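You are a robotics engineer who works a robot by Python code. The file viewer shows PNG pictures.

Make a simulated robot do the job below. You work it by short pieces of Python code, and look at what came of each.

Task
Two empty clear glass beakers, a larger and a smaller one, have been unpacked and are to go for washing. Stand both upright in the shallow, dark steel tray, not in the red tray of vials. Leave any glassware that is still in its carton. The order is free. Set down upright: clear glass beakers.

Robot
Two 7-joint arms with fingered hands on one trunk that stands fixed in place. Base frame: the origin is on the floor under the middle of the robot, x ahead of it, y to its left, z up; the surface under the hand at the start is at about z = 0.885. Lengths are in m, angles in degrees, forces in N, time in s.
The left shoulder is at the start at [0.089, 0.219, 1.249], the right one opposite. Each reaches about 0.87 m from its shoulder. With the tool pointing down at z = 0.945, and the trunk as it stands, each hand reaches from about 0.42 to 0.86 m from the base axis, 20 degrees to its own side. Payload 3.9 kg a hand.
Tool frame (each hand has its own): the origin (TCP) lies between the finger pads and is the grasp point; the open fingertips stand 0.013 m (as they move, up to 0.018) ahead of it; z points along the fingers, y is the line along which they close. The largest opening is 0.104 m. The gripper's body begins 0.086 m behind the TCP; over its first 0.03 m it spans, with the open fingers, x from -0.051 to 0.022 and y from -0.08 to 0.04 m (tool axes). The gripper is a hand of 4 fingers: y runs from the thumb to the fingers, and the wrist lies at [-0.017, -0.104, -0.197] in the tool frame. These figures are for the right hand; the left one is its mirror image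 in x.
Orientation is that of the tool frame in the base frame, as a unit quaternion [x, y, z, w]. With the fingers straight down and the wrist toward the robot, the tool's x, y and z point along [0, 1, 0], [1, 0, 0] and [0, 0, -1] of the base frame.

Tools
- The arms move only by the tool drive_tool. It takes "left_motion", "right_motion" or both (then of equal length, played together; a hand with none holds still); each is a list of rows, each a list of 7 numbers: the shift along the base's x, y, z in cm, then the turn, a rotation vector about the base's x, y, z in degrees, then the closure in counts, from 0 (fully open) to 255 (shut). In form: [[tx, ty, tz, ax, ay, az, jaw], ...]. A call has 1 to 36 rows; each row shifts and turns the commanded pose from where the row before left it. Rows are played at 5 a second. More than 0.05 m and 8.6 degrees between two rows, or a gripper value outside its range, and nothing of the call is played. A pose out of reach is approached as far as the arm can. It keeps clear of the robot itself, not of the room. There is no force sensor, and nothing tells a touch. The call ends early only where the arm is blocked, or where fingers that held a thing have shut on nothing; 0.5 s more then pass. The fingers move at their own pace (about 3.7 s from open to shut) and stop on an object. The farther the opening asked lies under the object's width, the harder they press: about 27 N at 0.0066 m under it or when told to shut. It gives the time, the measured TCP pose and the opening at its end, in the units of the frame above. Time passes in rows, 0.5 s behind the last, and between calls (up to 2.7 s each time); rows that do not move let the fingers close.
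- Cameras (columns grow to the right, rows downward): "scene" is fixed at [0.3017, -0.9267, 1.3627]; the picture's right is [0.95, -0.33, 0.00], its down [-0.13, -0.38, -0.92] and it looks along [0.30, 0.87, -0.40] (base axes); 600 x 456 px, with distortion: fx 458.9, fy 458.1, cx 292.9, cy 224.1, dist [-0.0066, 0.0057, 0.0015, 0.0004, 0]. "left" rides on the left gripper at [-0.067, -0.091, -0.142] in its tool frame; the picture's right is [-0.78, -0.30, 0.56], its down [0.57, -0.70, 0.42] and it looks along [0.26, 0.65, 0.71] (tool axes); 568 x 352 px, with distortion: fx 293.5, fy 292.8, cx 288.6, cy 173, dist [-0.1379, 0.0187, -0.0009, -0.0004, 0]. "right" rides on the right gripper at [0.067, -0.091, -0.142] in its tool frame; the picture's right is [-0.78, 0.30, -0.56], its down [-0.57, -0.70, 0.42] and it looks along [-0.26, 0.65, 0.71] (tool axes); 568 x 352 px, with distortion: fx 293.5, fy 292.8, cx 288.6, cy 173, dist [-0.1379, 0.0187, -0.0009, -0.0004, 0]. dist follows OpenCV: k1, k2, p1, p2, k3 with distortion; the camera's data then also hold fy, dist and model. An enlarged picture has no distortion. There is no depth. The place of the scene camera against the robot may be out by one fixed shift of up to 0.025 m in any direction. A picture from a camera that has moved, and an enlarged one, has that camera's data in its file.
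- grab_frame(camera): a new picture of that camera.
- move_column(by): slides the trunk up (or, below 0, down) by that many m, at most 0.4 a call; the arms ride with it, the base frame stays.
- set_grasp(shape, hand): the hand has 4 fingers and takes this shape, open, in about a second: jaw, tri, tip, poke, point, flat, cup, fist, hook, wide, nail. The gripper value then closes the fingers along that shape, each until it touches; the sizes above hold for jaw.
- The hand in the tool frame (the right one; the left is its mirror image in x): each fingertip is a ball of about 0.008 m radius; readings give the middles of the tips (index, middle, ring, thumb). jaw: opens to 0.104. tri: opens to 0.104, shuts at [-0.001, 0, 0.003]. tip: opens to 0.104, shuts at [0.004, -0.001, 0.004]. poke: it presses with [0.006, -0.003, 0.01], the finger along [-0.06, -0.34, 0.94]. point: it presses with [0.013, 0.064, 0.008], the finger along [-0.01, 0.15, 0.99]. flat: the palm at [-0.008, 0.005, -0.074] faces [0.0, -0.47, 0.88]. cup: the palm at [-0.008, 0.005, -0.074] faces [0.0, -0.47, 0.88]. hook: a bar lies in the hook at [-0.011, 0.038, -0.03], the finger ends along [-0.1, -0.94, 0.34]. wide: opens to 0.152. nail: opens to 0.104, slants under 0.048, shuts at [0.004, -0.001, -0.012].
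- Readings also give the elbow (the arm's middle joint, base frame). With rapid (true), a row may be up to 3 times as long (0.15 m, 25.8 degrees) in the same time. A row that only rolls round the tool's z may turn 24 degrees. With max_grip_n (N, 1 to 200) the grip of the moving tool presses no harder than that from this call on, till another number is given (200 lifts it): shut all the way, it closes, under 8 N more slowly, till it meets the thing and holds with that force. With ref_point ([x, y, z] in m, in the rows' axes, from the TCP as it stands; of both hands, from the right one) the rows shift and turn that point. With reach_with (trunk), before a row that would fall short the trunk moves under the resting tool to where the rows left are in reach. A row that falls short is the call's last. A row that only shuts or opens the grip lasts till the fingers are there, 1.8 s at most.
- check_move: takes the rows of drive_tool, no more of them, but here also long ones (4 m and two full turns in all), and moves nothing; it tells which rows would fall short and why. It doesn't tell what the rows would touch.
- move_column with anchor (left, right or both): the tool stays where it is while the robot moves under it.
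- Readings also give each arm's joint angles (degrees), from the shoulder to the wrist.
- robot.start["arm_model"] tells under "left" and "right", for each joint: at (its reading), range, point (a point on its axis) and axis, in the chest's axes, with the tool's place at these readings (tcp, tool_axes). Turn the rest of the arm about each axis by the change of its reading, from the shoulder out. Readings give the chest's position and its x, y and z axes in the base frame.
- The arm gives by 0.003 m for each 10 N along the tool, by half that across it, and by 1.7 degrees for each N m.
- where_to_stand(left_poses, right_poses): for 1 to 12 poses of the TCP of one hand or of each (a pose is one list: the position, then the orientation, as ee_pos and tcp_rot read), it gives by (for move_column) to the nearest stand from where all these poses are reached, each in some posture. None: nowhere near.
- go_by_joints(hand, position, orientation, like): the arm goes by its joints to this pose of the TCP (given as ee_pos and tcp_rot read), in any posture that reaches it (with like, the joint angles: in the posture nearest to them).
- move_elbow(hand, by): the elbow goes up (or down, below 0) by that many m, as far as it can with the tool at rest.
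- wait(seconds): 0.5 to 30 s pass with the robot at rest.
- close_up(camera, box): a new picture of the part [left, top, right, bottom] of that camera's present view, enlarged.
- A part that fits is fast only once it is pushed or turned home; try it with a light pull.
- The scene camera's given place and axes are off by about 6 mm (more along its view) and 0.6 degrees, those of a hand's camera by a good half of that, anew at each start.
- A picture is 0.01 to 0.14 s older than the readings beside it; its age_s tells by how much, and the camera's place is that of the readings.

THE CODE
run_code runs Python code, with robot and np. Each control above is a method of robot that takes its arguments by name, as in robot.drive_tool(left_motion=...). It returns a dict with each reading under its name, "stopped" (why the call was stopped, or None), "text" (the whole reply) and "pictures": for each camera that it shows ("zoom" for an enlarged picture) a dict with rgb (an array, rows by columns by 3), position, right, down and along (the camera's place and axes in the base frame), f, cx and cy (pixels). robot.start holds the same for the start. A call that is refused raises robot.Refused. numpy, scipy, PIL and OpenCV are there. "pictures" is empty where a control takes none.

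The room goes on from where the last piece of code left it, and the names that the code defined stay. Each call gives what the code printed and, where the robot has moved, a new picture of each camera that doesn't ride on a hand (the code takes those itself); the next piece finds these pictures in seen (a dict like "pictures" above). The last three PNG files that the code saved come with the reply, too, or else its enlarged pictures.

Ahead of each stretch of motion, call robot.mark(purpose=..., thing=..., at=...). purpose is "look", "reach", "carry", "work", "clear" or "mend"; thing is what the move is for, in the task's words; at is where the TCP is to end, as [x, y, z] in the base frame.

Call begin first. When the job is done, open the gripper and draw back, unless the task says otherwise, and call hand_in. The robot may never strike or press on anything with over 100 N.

Request:
begin()

```text
The code runs in /workdir/runs/start0.
clock: 0.0
left_ee_pos: [0.5971, 0.1022, 1.1577]
left_tcp_rot: [0.707, 0.707, 0.0, -0.001]
left_gripper_width: 0.1039
left_shape: jaw
left_fingertips: [[-0.0114, 0.0588, 0.0027], [0.0106, 0.0591, 0.004], [0.0355, 0.0595, 0.001], [0.0007, -0.0598, 0.0012]]
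left_joint angles: [71.3, 58.9, -52.2, 116.4, 59.2, -89.1, 68.2]
left_elbow: [0.3143, 0.4031, 1.2462]
right_ee_pos: [0.5127, -0.3325, 1.2109]
right_tcp_rot: [0.707, 0.708, 0.0, 0.0]
right_gripper_width: 0.1041
right_shape: jaw
right_fingertips: [[0.0126, 0.0594, 0.0023], [-0.0106, 0.06, 0.0043], [-0.0353, 0.0589, 0.0003], [0.0006, -0.0604, 0.0009]]
right_joint angles: [14.8, 97.8, 9.9, 125.6, 86.5, -76.5, 42.2]
right_elbow: [0.1186, -0.5049, 1.2886]
trunk travel left (down, up): [-0.688, 0.252]
chest position: [0.0011, -0.0005, 1.2354]
chest axes: [[1.0, 0.0004, -0.0002], [-0.0004, 1.0, 0.0001], [0.0002, -0.0001, 1.0]]
at 0 s; pictures: scene
```

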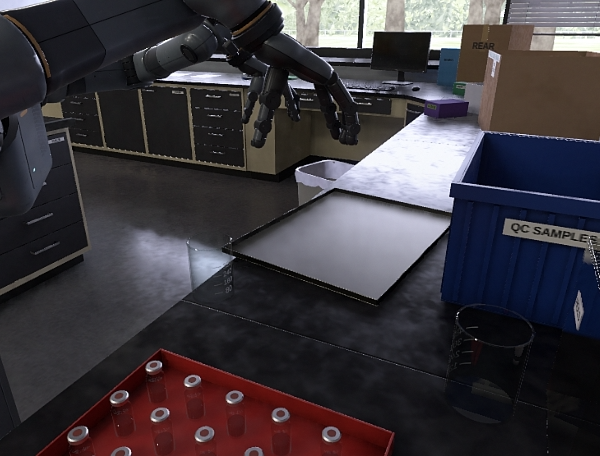

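```python
from PIL import Image
import cv2, os
print(robot.start.keys())
print(robot.start['arm_model'])
def save(p,name,scale=1,gamma=1.0):
    im=p['rgb']
    if gamma!=1: im=(255*(im/255.)**gamma).astype(np.uint8)
    im=Image.fromarray(im)
    if scale!=1: im=im.resize((int(im.width*scale),int(im.height*scale)),Image.LANCZOS)
    im.save(name)
P0={}
for c in ['scene','left','right']:
    r=robot.grab_frame(camera=c)
    p=r['pictures'][c]; P0[c]=p
    print({k:v for k,v in p.items() if k!='rgb'})
    save(p,c+'0.png',2,0.7)
```

```text
dict_keys(['stopped', 'text', 'clock', 'left_ee_pos', 'left_tcp_rot', 'left_gripper_width', 'left_shape', 'left_fingertips', 'left_joint angles', 'left_elbow', 'right_ee_pos', 'right_tcp_rot', 'right_gripper_width', 'right_shape', 'right_fingertips', 'right_joint angles', 'right_elbow', 'trunk travel left (down, up)', 'chest position', 'chest axes', 'pictures', 'arm_model'])
{'left': {'at': [71.3, 58.92, -52.18, 116.41, 59.24, -89.06, 68.19], 'range': [[-66.0, 170.0], [-23.0, 147.0], [-147.0, 147.0], [2.0, 144.0], [-164.0, 164.0], [-115.0, 115.0], [-172.0, 172.0]], 'point': [[0.0698, 0.1536, 0.0001], [0.0892, 0.219, 0.0134], [0.1506, 0.2803, 0.0106], [0.3144, 0.4029, 0.0108], [0.376, 0.3115, 0.0358], [0.4929, 0.1194, 0.1191], [0.526, 0.1194, 0.0752]], 'axis': [[0.0001, -0.9554, -0.2955], [0.3204, -0.2799, 0.905], [-0.7069, -0.7066, 0.0318], [0.1335, -0.1774, -0.975], [-0.3076, 0.9278, -0.211], [-0.7412, -0.3727, -0.5583], [-0.6016, -0.0002, 0.7988]], 'slides': [False, False, False, False, False, False, False], 'tcp': [0.5973, 0.1026, -0.0775], 'tool_axes': [[-0.0011, 1.0, -0.0007], [1.0, 0.0011, -0.0003], [-0.0003, -0.0007, -1.0]]}, 'right': {'at': [14.77, 97.78, 9.9, 125.62, 86.53, -76.51, 42.2], 'range': [[-66.0, 170.0], [-23.0, 147.0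], [-147.0, 147.0], [2.0, 144.0], [-164.0, 164.0], [-115.0, 115.0], [-172.0, 172.0]], 'point': [[0.0698, -0.1534, 0.0001], [0.075, -0.2228, 0.0007], [0.0786, -0.3086, 0.0129], [0.1141, -0.5059, 0.0535], [0.2089, -0.4569, 0.0909], [0.4077, -0.3509, 0.1731], [0.4408, -0.3509, 0.1292]], 'axis': [[-0.0001, -0.9553, 0.2956], [-0.9669, -0.0753, -0.2437], [0.0417, -0.9892, 0.1406], [-0.4141, 0.111, 0.9035], [0.7149, 0.654, 0.2473], [0.5373, -0.7402, 0.4042], [0.6019, 0.0008, -0.7985]], 'slides': [False, False, False, False, False, False, False], 'tcp': [0.5121, -0.3339, -0.0235], 'tool_axes': [[-0.0013, 1.0, 0.0001], [1.0, 0.0013, 0.0002], [0.0002, 0.0001, -1.0]]}}
{'position': array([ 0.3017, -0.9267,  1.3627]), 'right': array([ 0.9451, -0.3267,  0.    ]), 'down': array([-0.1309, -0.3786, -0.9163]), 'along': array([ 0.2993,  0.866 , -0.4006]), 'f': 458.9, 'cx': 292.9, 'cy': 224.1, 'fy': 458.1, 'dist': array([-0.0066,  0.0057,  0.0015,  0.0004,  0.    ]), 'model': 'radial', 'age_s': 0.028}
{'position': array([0.5081, 0.0352, 1.2997]), 'right': array([-0.2965, -0.7751, -0.558 ]), 'down': array([-0.7019,  0.5731, -0.423 ]), 'along': array([ 0.6477,  0.2663, -0.7139]), 'f': 293.5, 'cx': 288.6, 'cy': 173.0, 'fy': 292.8, 'dist': array([-0.1379,  0.0187, -0.0009, -0.0004,  0.    ]), 'model': 'radial', 'age_s': 0.03}
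{'position': array([ 0.4212, -0.2666,  1.354 ]), 'right': array([ 0.2975, -0.7755,  0.5569]), 'down': array([-0.7005, -0.5736, -0.4245]), 'along': array([ 0.6486, -0.2638, -0.7139]), 'f': 293.5, 'cx': 288.6, 'cy': 173.0, 'fy': 292.8, 'dist': array([-0.1379,  0.0187, -0.0009, -0.0004,  0.    ]), 'model': 'radial', 'age_s': 0.044}
at 0 s; pictures: scene0.png, left0.png, right0.png
```

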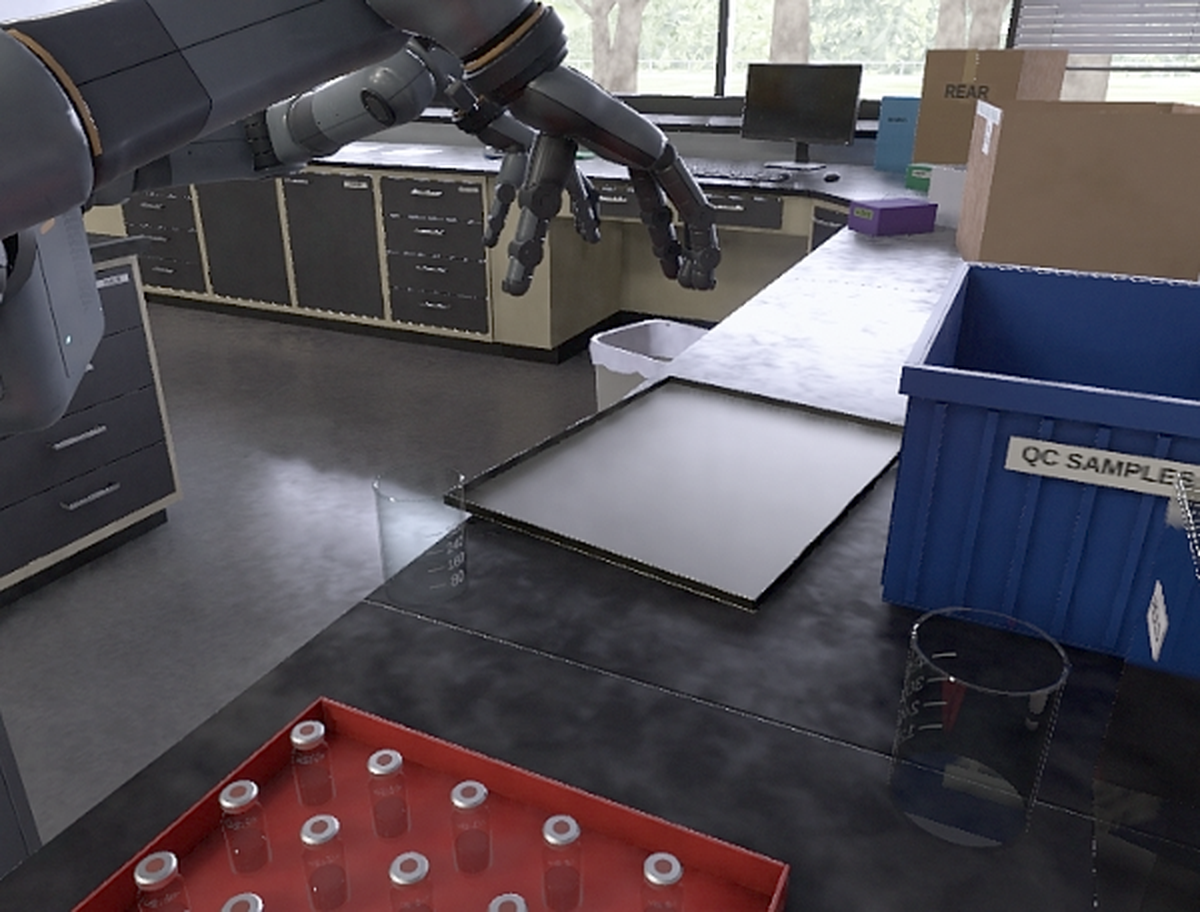

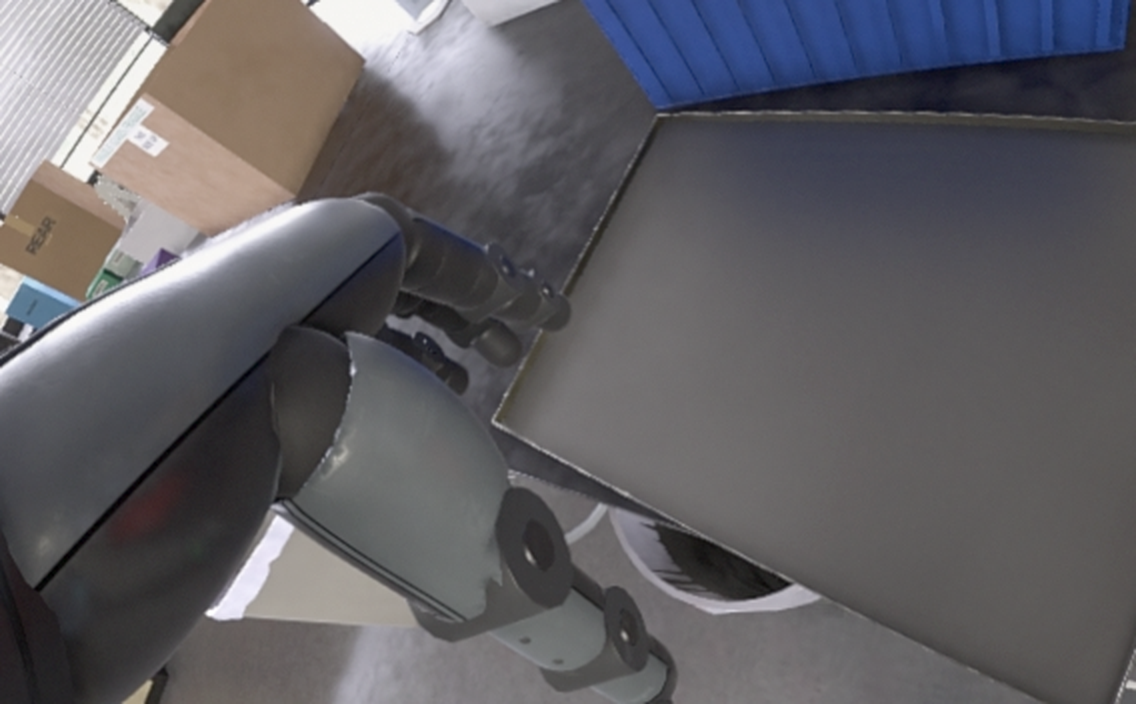

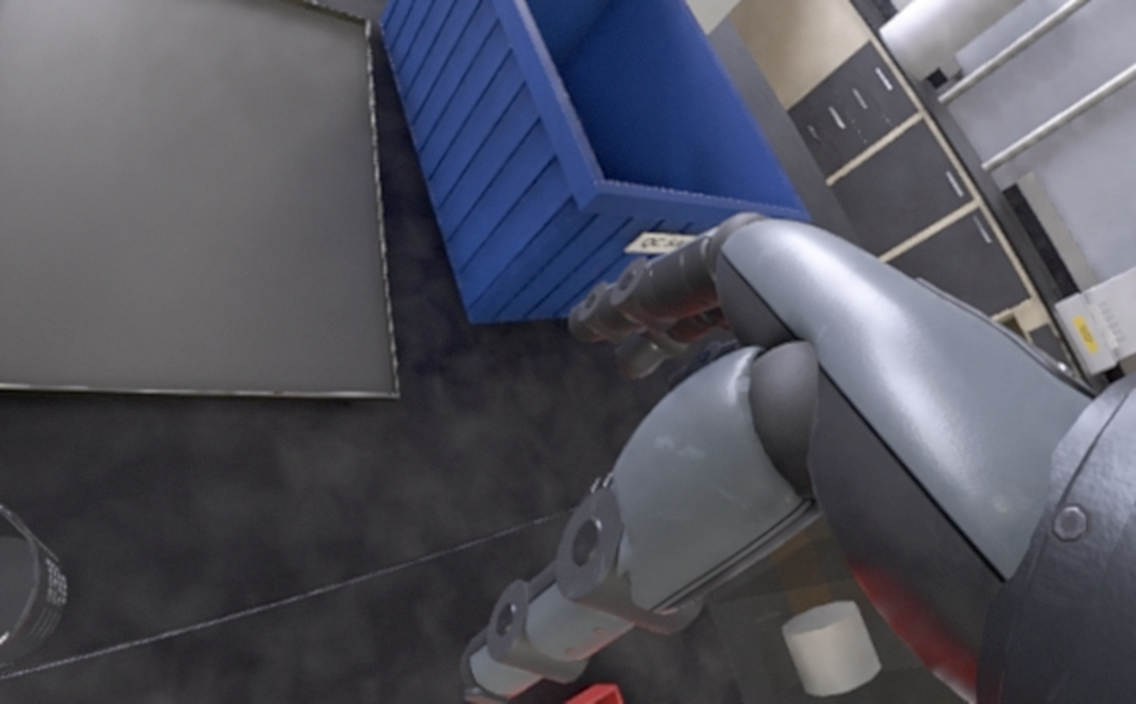

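```python
Z={}
for n,box in [('small',[165,215,265,315]),('large',[425,285,565,435]),('edge',[480,200,600,456])]:
    r=robot.close_up(camera='scene',box=box)
    p=r['pictures']['zoom']; Z[n]=p
    print(p['rgb'].shape,{k:v for k,v in p.items() if k!='rgb'})
    save(p,n+'.png',1.5,0.6)
```

```text
(453, 600, 3) {'position': array([ 0.3017, -0.9267,  1.3627]), 'right': array([ 0.9451, -0.3267,  0.    ]), 'down': array([-0.1309, -0.3786, -0.9163]), 'along': array([ 0.2993,  0.866 , -0.4006]), 'f': 2077.3, 'cx': 652.8, 'cy': 41.2, 'age_s': 0.028}
(453, 600, 3) {'position': array([ 0.3017, -0.9267,  1.3627]), 'right': array([ 0.9451, -0.3267,  0.    ]), 'down': array([-0.1309, -0.3786, -0.9163]), 'along': array([ 0.2993,  0.866 , -0.4006]), 'f': 1384.9, 'cx': -310.2, 'cy': -183.7, 'age_s': 0.028}
(453, 600, 3) {'position': array([ 0.3017, -0.9267,  1.3627]), 'right': array([ 0.9451, -0.3267,  0.    ]), 'down': array([-0.1309, -0.3786, -0.9163]), 'along': array([ 0.2993,  0.866 , -0.4006]), 'f': 811.0, 'cx': 52.9, 'cy': 43.1, 'age_s': 0.028}
at 0 s; pictures: small.png, large.png, edge.png
```

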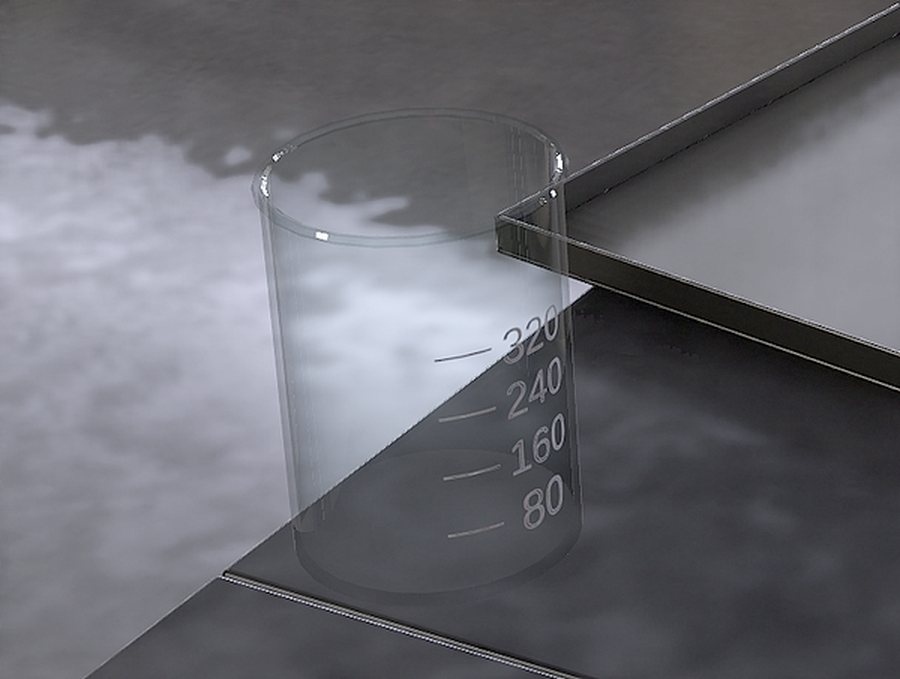

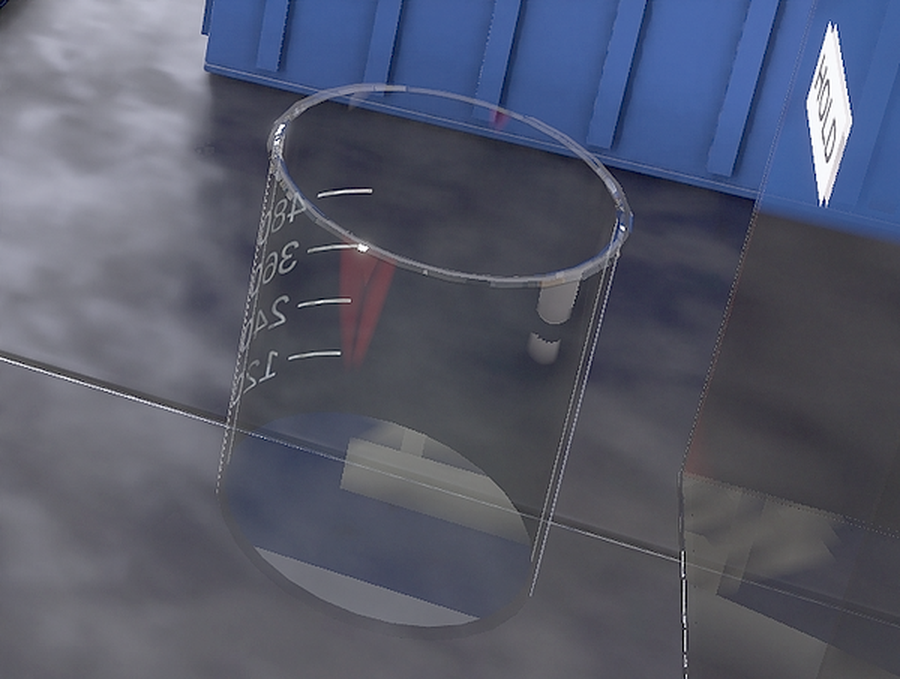

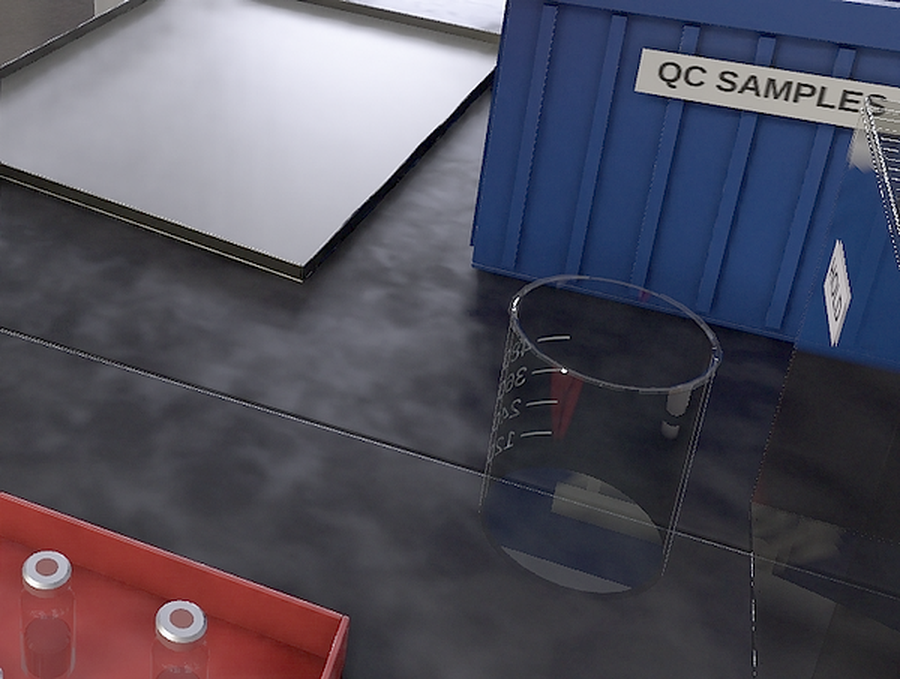

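```python
from scipy.optimize import least_squares
from scipy.spatial.transform import Rotation as Rot
def Kd(p):
    K=np.array([[p['f'],0,p['cx']],[0,p.get('fy',p['f']),p['cy']],[0,0,1.]])
    d=np.array(p.get('dist',np.zeros(5)),float)
    return K,d
def Rc(p): return np.stack([p['right'],p['down'],p['along']],1)
def ray(p,uv):
    K,d=Kd(p)
    n=cv2.undistortPointsIter(np.array(uv,float).reshape(-1,1,2),K,d,None,None,(3,100,1e-9)).reshape(-1,2)
    v=np.c_[n,np.ones(len(n))]@Rc(p).T
    return v/np.linalg.norm(v,axis=1,keepdims=True)
def onz(p,uv,z):
    v=ray(p,uv); o=np.array(p['position'])
    return o+v*((z-o[2])/v[:,2])[:,None]
def proj(p,X):
    K,d=Kd(p)
    c=(np.array(X,float).reshape(-1,3)-p['position'])@Rc(p)
    return cv2.projectPoints(c,np.zeros(3),np.zeros(3),K,d)[0].reshape(-1,2)
def tri(obs):
    A=np.zeros((3,3));b=np.zeros(3)
    for p,uv in obs:
        v=ray(p,[uv])[0];M=np.eye(3)-np.outer(v,v);A+=M;b+=M@p['position']
    X=np.linalg.solve(A,b)
    return X,[np.linalg.norm(np.cross(ray(p,[uv])[0],X-p['position'])) for p,uv in obs]
np.set_printoptions(precision=4,suppress=True)
def fitc(X):
    f=lambda q:np.hypot(X[:,0]-q[0],X[:,1]-q[1])-q[2]
    s=least_squares(f,[X[:,0].mean(),X[:,1].mean(),0.04]);return s.x,np.abs(s.fun).max()
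sb=np.array([[295,548],[320,585],[360,602],[410,606],[480,598],[540,573],[582,525]])/1.5
st=np.array([[252,190],[275,150],[340,120],[430,107],[510,117],[568,160],[545,200],[470,234],[380,247],[300,237]])/1.5
lb=np.array([[217,500],[235,550],[290,600],[360,630],[440,640],[500,625],[530,597]])/1.5
lt=np.array([[269,140],[300,100],[380,83],[480,100],[570,142],[633,220],[600,270],[520,287],[430,276],[340,240],[285,190]])/1.5
for n,b,t in [('small',sb,st),('large',lb,lt)]:
    print(n,fitc(onz(Z[n],b,0.885)))
    for z in [0.98,0.99,1.0,1.01,1.02]:
        print(z,fitc(onz(Z[n],t,z)))
S=P0['scene'];L=P0['left'];R=P0['right']
print('tray',onz(S,np.array([[445,497],[755,603],[669,378]])/2,0.90))
print('trayR',onz(R,np.array([[398,396],[368,22]])/2,0.90))
print('trayL',onz(L,np.array([[657,115],[493,422]])/2,0.90))
print(tri([(S,(755/2,603/2)),(R,(199,198))]))
print(tri([(S,(669/2,378/2)),(L,(493/2,211))]))
print(tri([(R,(184,11)),(L,(657/2,115/2))]))
print('bin',tri([(S,(883/2,600/2)),(R,(470/2,322/2))]),tri([(S,(903/2,367/2)),(R,(597/2,181/2))]))
for n,box in [('r1',[0,220,130,352]),('r2',[330,230,520,352])]:
    r=robot.close_up(camera='right',box=box)
    p=r['pictures']['zoom']; Z[n]=p
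    save(p,n+'.png',1.5,0.6)
```

```text
small (array([ 0.4045, -0.1566,  0.0406]), np.float64(0.000697204311612909))
0.98 (array([ 0.4092, -0.1214,  0.0448]), np.float64(0.0011719053446030345))
0.99 (array([ 0.4064, -0.1424,  0.0436]), np.float64(0.0011412833090823707))
1.0 (array([ 0.4036, -0.1635,  0.0425]), np.float64(0.0011106612731849597))
1.01 (array([ 0.4008, -0.1845,  0.0413]), np.float64(0.0010800392374853487))
1.02 (array([ 0.398 , -0.2056,  0.0401]), np.float64(0.0010494172016264972))
large (array([ 0.7016, -0.5523,  0.0459]), np.float64(0.0006749186516323835))
0.98 (array([ 0.7376, -0.5189,  0.0516]), np.float64(0.0007196521765243935))
0.99 (array([ 0.7263, -0.5295,  0.0503]), np.float64(0.0007008475735898329))
1.0 (array([ 0.7149, -0.5402,  0.0489]), np.float64(0.0006820429706981615))
1.01 (array([ 0.7035, -0.5508,  0.0476]), np.float64(0.0006632383678081694))
1.02 (array([ 0.6921, -0.5615,  0.0462]), np.float64(0.0006444337648649698))
tray [[ 0.4534 -0.0042  0.9   ]
 [ 0.6778 -0.3085  0.9   ]
 [ 0.855   0.2854  0.9   ]]
trayR [[ 0.665  -0.3027  0.9   ]
 [ 1.0589 -0.0187  0.9   ]]
trayL [[ 1.0811 -0.012   0.9   ]
 [ 0.8557  0.298   0.9   ]]
(array([ 0.6745, -0.3044,  0.8948]), [np.float64(0.0059937972681863615), np.float64(0.0059937972681863546)])
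(array([0.8624, 0.3027, 0.8931]), [np.float64(0.0005526741888816409), np.float64(0.000552674188881806)])
(array([ 1.0789, -0.0122,  0.8937]), [np.float64(0.0064349307283947926), np.float64(0.006434930728394644)])
bin (array([ 0.7976, -0.326 ,  0.8834]), [np.float64(0.007473291960222289), np.float64(0.007473291960222727)]) (array([ 0.7896, -0.3212,  1.1133]), [np.float64(0.004755664638284524), np.float64(0.004755664638284596)])
at 0 s; pictures: r1.png, r2.png
```

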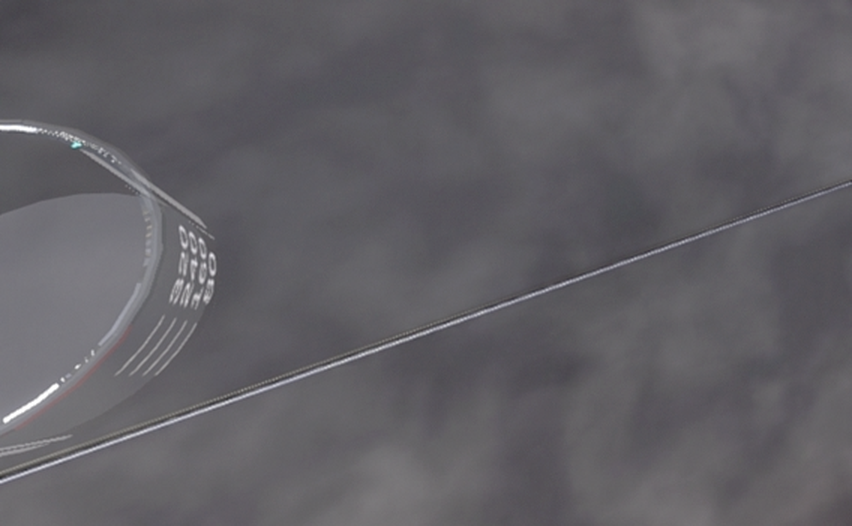

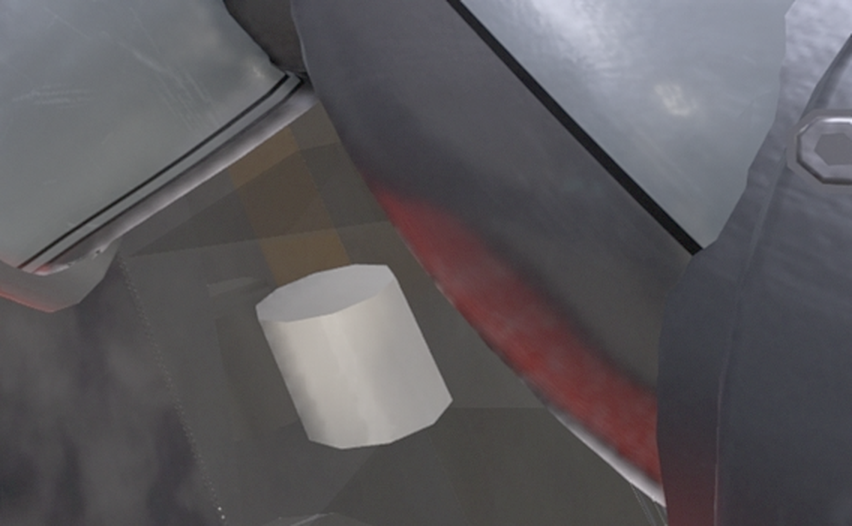

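```python
st0=robot.start
def tips(r,h):
    Rm=Rot.from_quat(r[h+'_tcp_rot']).as_matrix()
    return np.array(r[h+'_ee_pos'])+np.array(r[h+'_fingertips'])@Rm.T
def overlay(p,pts,name,scale=1.5,gamma=0.6,lines=[]):
    im=(255*(p['rgb']/255.)**gamma).astype(np.uint8)
    im=cv2.resize(im,None,fx=scale,fy=scale,interpolation=cv2.INTER_CUBIC)
    if len(pts):
        for u in proj(p,pts):
            u=(u+0.5)*scale-0.5
            if np.abs(u).max()<5000: cv2.circle(im,(int(round(u[0])),int(round(u[1]))),2,(0,255,0),-1)
    Image.fromarray(im).save(name)
r=robot.close_up(camera='scene',box=[220,50,380,165]);Z['hands']=r['pictures']['zoom']
overlay(Z['hands'],np.r_[tips(st0,'left'),tips(st0,'right')],'hands.png',2)
print(proj(Z['hands'],np.r_[tips(st0,'left'),tips(st0,'right')])*2)
def topview(p,z,xr=(0.2,1.2),yr=(-0.95,0.4),res=0.002,gamma=0.6):
    xs=np.arange(xr[1],xr[0],-res);ys=np.arange(yr[1],yr[0],-res)
    Y,X=np.meshgrid(ys,xs)
    W=np.c_[X.ravel(),Y.ravel(),np.full(X.size,z)]
    c=(W-p['position'])@Rc(p)
    uv=proj(p,W); bad=(c[:,2]<0.05)|(np.hypot(c[:,0],c[:,1])/c[:,2]>1.6); uv[bad]=-10
    im=cv2.remap(p['rgb'],uv[:,0].reshape(X.shape).astype('f4'),uv[:,1].reshape(X.shape).astype('f4'),cv2.INTER_LINEAR)
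    im=(255*(im/255.)**gamma).astype(np.uint8)
    for x in np.arange(np.ceil(xr[0]*10)/10,xr[1],0.1):
        for y in np.arange(np.ceil(yr[0]*10)/10,yr[1],0.1):
            cv2.circle(im,(int((yr[1]-y)/res),int((xr[1]-x)/res)),1,(255,255,0),-1)
        cv2.putText(im,'%.1f'%x,(0,int((xr[1]-x)/res)),0,0.35,(255,255,0))
    for y in np.arange(np.ceil(yr[0]*10)/10,yr[1],0.1): cv2.putText(im,'%.1f'%y,(int((yr[1]-y)/res)-10,10),0,0.35,(255,255,0))
    return im
Image.fromarray(np.hstack([topview(S,0.885),topview(R,0.885)])).save('top.png')
overlay(R,tips(st0,'right'),'rt.png',2)
```

```text
[[554.2816 555.4989]
 [532.3916 546.7478]
 [508.6897 523.2614]
 [173.0665 567.3673]
 [841.0909 692.2159]
 [893.0071 729.1918]
 [944.6608 738.8086]
 [259.6023 749.1147]]
at 0 s; pictures: hands.png, top.png, rt.png
```

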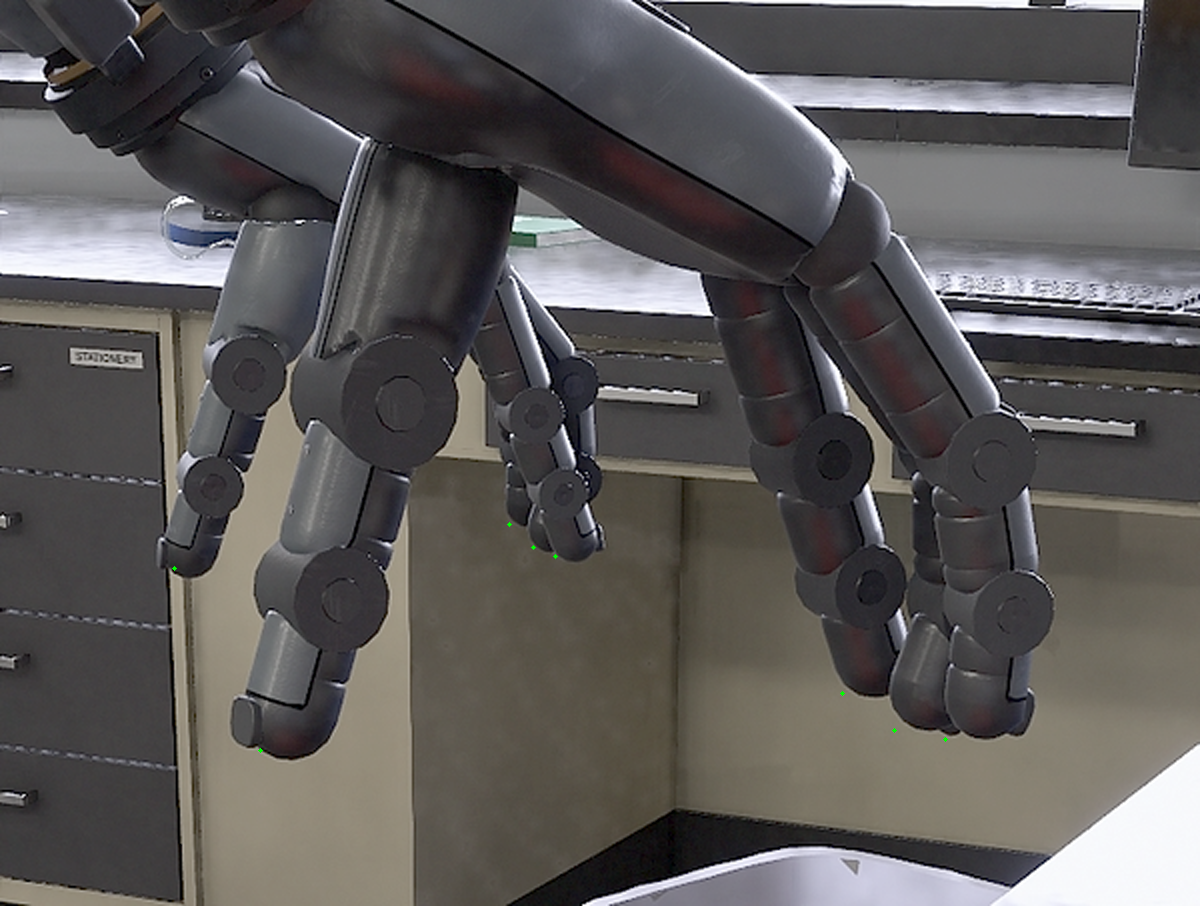

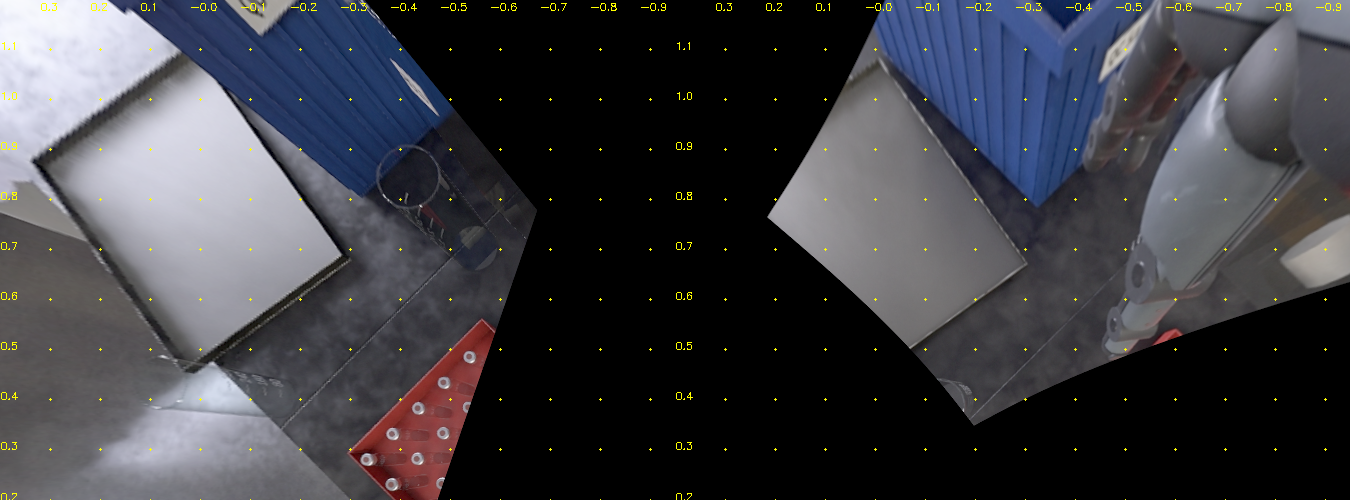

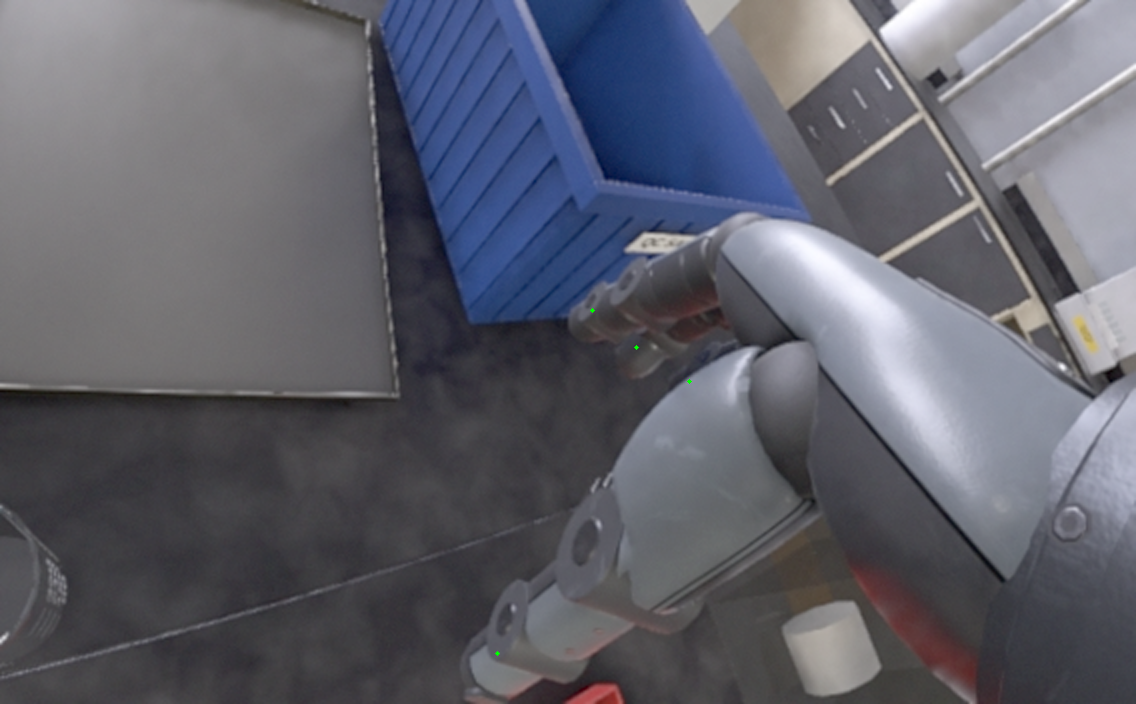

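```python
def zoom_at(cam,uv,half=48):
    W,H=(600,456) if cam=='scene' else (568,352)
    hh=half*H/W
    l=int(np.clip(uv[0]-half,0,W-2*half));t=int(np.clip(uv[1]-hh,0,H-2*hh))
    return robot.close_up(camera=cam,box=[l,t,int(l+2*half),int(t+2*hh)])['pictures']['zoom']
feat={'B':[('scene',(377.5,302)),('right',(199,198))],
'C':[('right',(184,11)),('left',(328.5,57.5))],
'D':[('scene',(334.5,189)),('left',(246.5,211))],
'binb':[('scene',(441.5,300)),('right',(235,161)),('left',(561,24))],
'bint':[('scene',(451.5,183.5)),('right',(298.5,90.5))],
'red':[('scene',(394,433)),('right',(308,343))]}
tiles=[];FZ={}
for n,l in feat.items():
    for cam,uv in l:
        z=zoom_at(cam,uv)
        X=P0[cam]['position']+ray(P0[cam],[uv])[0]
        u=proj(z,[X])[0]
        x0,y0=int(u[0])-50,int(u[1])-50
        im=cv2.copyMakeBorder(z['rgb'],200,200,200,200,0)[y0+200:y0+300,x0+200:x0+300]
        im=cv2.resize((255*(im/255.)**0.55).astype(np.uint8),None,fx=3,fy=3,interpolation=cv2.INTER_CUBIC)
        cv2.putText(im,n+' '+cam,(5,15),0,0.5,(255,255,0));cv2.circle(im,(150,150),2,(0,255,0),-1)
        FZ[(n,cam)]=(z,x0,y0,len(tiles));tiles.append(im)
while len(tiles)%4: tiles.append(np.zeros((300,300,3),np.uint8))
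Image.fromarray(np.vstack([np.hstack(tiles[i:i+4]) for i in range(0,len(tiles),4)])).save('tiles.png')
Z['box']=robot.close_up(camera='scene',box=[500,225,600,345])['pictures']['zoom'];save(Z['box'],'box.png',1.5,0.6)
print('box bottom corner',onz(Z['large'],np.array([[680,472],[686,675],[899,530]])/1.5,0.885))
for z in [1.05,1.08,1.1,1.12,1.14]: print(onz(Z['edge'],np.array([[865,98],[899,265]])/1.5,z))
print(onz(Z['r2'],np.array([[122,255],[222,515]])/1.5,0.885))
```

```text
box bottom corner [[ 0.8075 -0.5672  0.885 ]
 [ 0.7464 -0.6286  0.885 ]
 [ 0.851  -0.6078  0.885 ]]
[[ 0.9672 -0.4532  1.05  ]
 [ 0.8202 -0.5958  1.05  ]]
[[ 0.9034 -0.4986  1.08  ]
 [ 0.7705 -0.6276  1.08  ]]
[[ 0.8608 -0.5289  1.1   ]
 [ 0.7373 -0.6488  1.1   ]]
[[ 0.8183 -0.5592  1.12  ]
 [ 0.7042 -0.6699  1.12  ]]
[[ 0.7757 -0.5895  1.14  ]
 [ 0.671  -0.6911  1.14  ]]
[[ 0.6625 -0.6923  0.885 ]
 [ 0.5595 -0.7933  0.885 ]]
at 0 s; pictures: tiles.png, box.png
```

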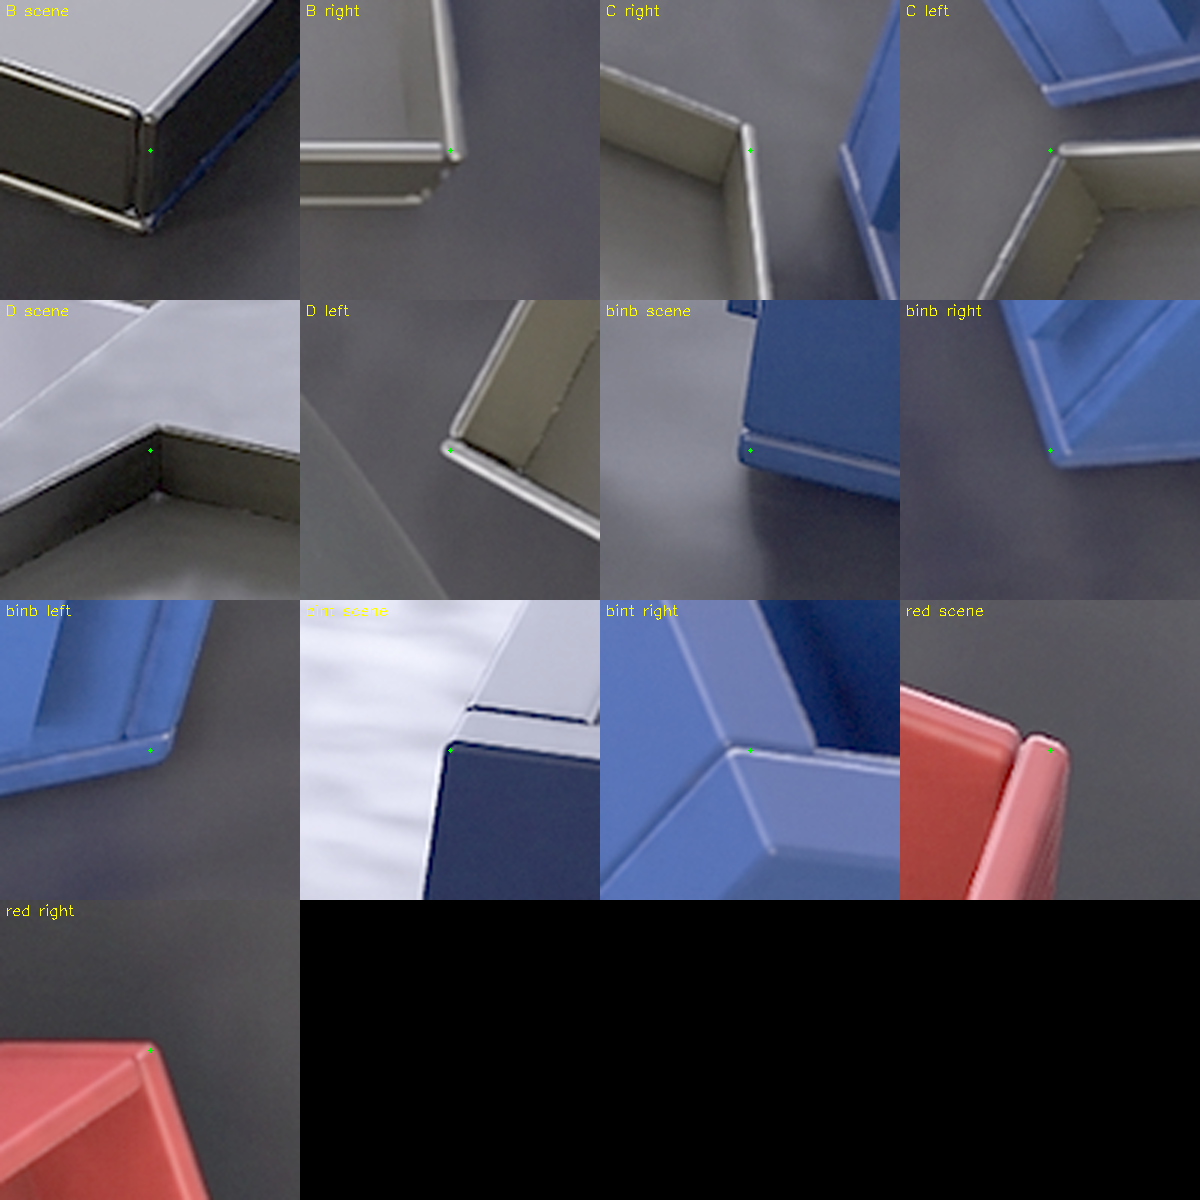

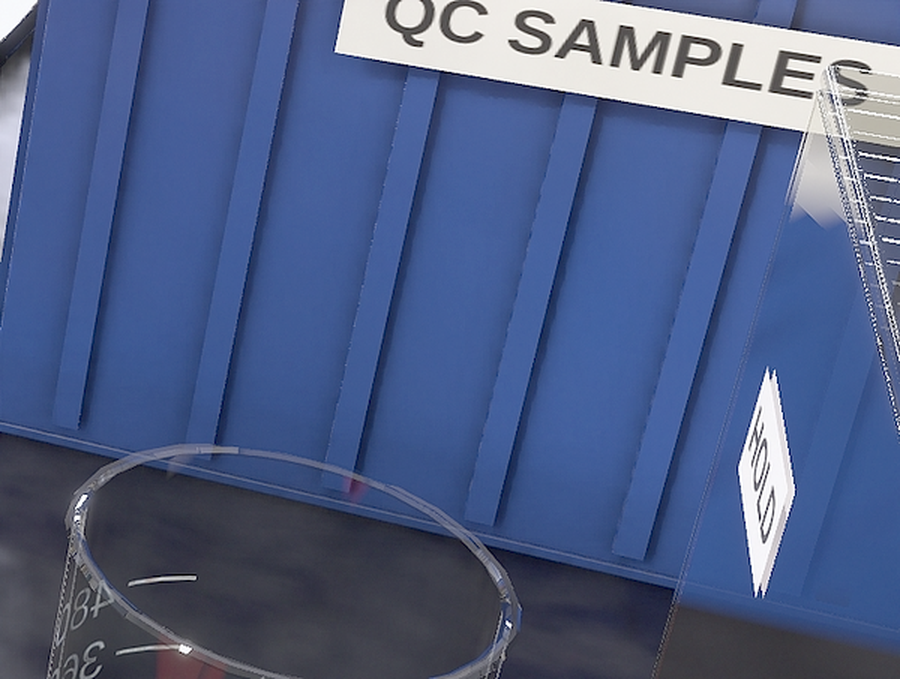

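```python
def tp(n,cam,xy):
    z,x0,y0,i=FZ[(n,cam)]
    return (cam,z,np.array([x0+(xy[0]-300*(i%4)+.5)/3-.5,y0+(xy[1]-300*(i//4)+.5)/3-.5]))
OBS={'B':[tp('B','scene',(147,113)),tp('B','right',(455,155))],
'Bb':[tp('B','scene',(147,232)),tp('B','right',(423,206))],
'C':[tp('C','right',(745,125)),tp('C','left',(1060,150))],
'D':[tp('D','scene',(160,426)),tp('D','left',(449,447))],
'binb':[tp('binb','scene',(740,463)),tp('binb','right',(1055,467)),tp('binb','left',(168,760))],
'binb2':[tp('C','right',(838,165)),tp('C','left',(1050,107))],
'bint':[tp('bint','scene',(447,742)),tp('bint','right',(730,749))],
'red':[tp('red','scene',(1064,742)),tp('red','right',(155,1044))]}
KN=[]  # known points
TL,TR=tips(st0,'left'),tips(st0,'right')
for X,uv in [(TL[0],(573,540)),(TL[3],(193,553)),(TR[3],(292,716)),(TR[2],(983,700)),(TR[1],(928,693)),(TR[0],(872,660))]:
    KN.append(('scene',Z['hands'],np.array(uv)/2,X))
CI={'scene':0,'left':1,'right':2}
def corr(cam,p,q):
    c=q[6*CI[cam]:6*CI[cam]+6];M=Rc(p)
    M2=M@Rot.from_rotvec(c[3:]).as_matrix()
    o=dict(p);o['position']=p['position']+M@c[:3];o['right'],o['down'],o['along']=M2.T
    return o
r1t=np.array([[0,120],[70,130],[130,168],[163,235],[150,290],[110,350],[50,405]])/1.5
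r1b=np.array([[216,270],[205,315],[160,378],[90,427]])/1.5
CIRC=[('scene',Z['small'],sb,'s','b'),('scene',Z['small'],st,'s','t'),('scene',Z['large'],lb,'l','b'),('scene',Z['large'],lt,'l','t'),('right',Z['r1'],r1t,'s','t'),('right',Z['r1'],r1b,'s','b')]
names=list(OBS)
def solve():
    names=list(OBS)
    X0=np.array([tri([(p,uv) for c,p,uv in OBS[n]])[0] for n in names])
    x0=np.r_[np.zeros(18),0.885,[0.40,-0.156,0.04,0.042,0.112],[0.70,-0.55,0.045,0.047,0.126],X0.ravel()]
    sig=np.r_[[0.014]*3,[np.radians(.5)]*3,([0.003]*3+[np.radians(.3)]*3)*2]
    def f(x):
        q=x[:18];zt=x[18];Bk={'s':x[19:24],'l':x[24:29]};X=x[29:].reshape(-1,3)
        res=[q/sig,[(zt-0.885)/0.003]]
        for n,Xi in zip(names,X):
            for c,p,uv in OBS[n]:
                res.append((proj(corr(c,p,q),[Xi])[0]-uv)/p['f']/0.0012)
            if n in('Bb','binb','binb2'): res.append([(Xi[2]-zt)/0.001])
        d=dict(zip(names,X));res.append([(d['B'][2]-d['C'][2])/0.0007,(d['B'][2]-d['D'][2])/0.0007])
        for c,p,uv,Xi in KN: res.append((proj(corr(c,p,q),[Xi])[0]-uv)/p['f']*np.linalg.norm(Xi-p['position'])/0.0015)
        for c,p,uv,b,w in CIRC:
            k=Bk[b];W=onz(corr(c,p,q),uv,zt+(k[4] if w=='t' else 0))
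            res.append((np.hypot(W[:,0]-k[0],W[:,1]-k[1])-(k[3] if w=='t' else k[2]))/0.0015)
        return np.concatenate([np.ravel(r) for r in res])
    s=least_squares(f,x0,x_scale=0.01)
    sd=np.sqrt(np.diag(np.linalg.inv(s.jac.T@s.jac)))
    x=s.x;print('chi2',2*s.cost,len(s.fun)-len(x));print(x[:18].reshape(3,6));print('zt',x[18],sd[18]);print('small',x[19:24],sd[19:24]);print('large',x[24:29],sd[24:29])
    for n,Xi in zip(names,x[29:].reshape(-1,3)):print(n,Xi)
    return x
sol=solve();Q=sol[:18]
def profile(p,r,h,xs,name,res=0.00025):
    Rm=Rot.from_quat(r[h+'_tcp_rot']).as_matrix();o=np.array(r[h+'_ee_pos']);ims=[]
    for x,(ya,yb) in xs:
        ys=np.arange(ya,yb,res);zs=np.arange(-0.11,0.03,res);Y,Zz=np.meshgrid(ys,zs)
        W=o+np.c_[np.full(Y.size,x),Y.ravel(),Zz.ravel()]@Rm.T
        uv=proj(p,W)
        im=cv2.remap(p['rgb'],uv[:,0].reshape(Y.shape).astype('f4'),uv[:,1].reshape(Y.shape).astype('f4'),cv2.INTER_CUBIC)
        im=(255*(im/255.)**0.6).astype(np.uint8)
        for y in np.arange(ya,yb,0.01):
            for z in np.arange(-0.11,0.03,0.01): cv2.circle(im,(int(round((y-ya)/res)),int(round((z+0.11)/res))),1,(255,255,0),-1)
            cv2.putText(im,'%d'%round(y*1000),(int((y-ya)/res)-8,12),0,0.35,(255,255,0))
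        for z in np.arange(-0.11,0.03,0.01): cv2.putText(im,'%d'%round(z*1000),(0,int((z+0.11)/res)),0,0.35,(255,255,0))
        ims.append(im)
    Image.fromarray(np.hstack(ims)).save(name)
profile(corr('scene',Z['hands'],Q),st0,'right',[(0,(-0.09,0.01)),(0.012,(-0.01,0.09)),(-0.035,(-0.01,0.09))],'prof.png')
```

```text
chi2 17.966579517125723 63
[[-0.0067  0.0076  0.0034  0.0033  0.0001  0.0029]
 [ 0.0014  0.0001  0.0049 -0.0041  0.0003 -0.0008]
 [ 0.0019  0.0017 -0.0007  0.0068  0.0029  0.0018]]
zt 0.8839571895795324 0.0020615688033835643
small [ 0.3976 -0.1601  0.0401  0.0426  0.1107] [0.0014 0.0026 0.0009 0.0005 0.001 ]
large [ 0.6898 -0.5541  0.0452  0.0468  0.1248] [0.0025 0.0032 0.0014 0.0006 0.0016]
B [ 0.6704 -0.3048  0.8972]
Bb [ 0.6707 -0.306   0.8841]
C [ 1.0775 -0.0106  0.8972]
D [0.8551 0.2982 0.8972]
binb [ 0.7914 -0.3276  0.884 ]
binb2 [ 1.106  -0.0153  0.8836]
bint [ 0.785  -0.3202  1.113 ]
red [ 0.5388 -0.5856  0.9119]
at 0 s; pictures: prof.png
```

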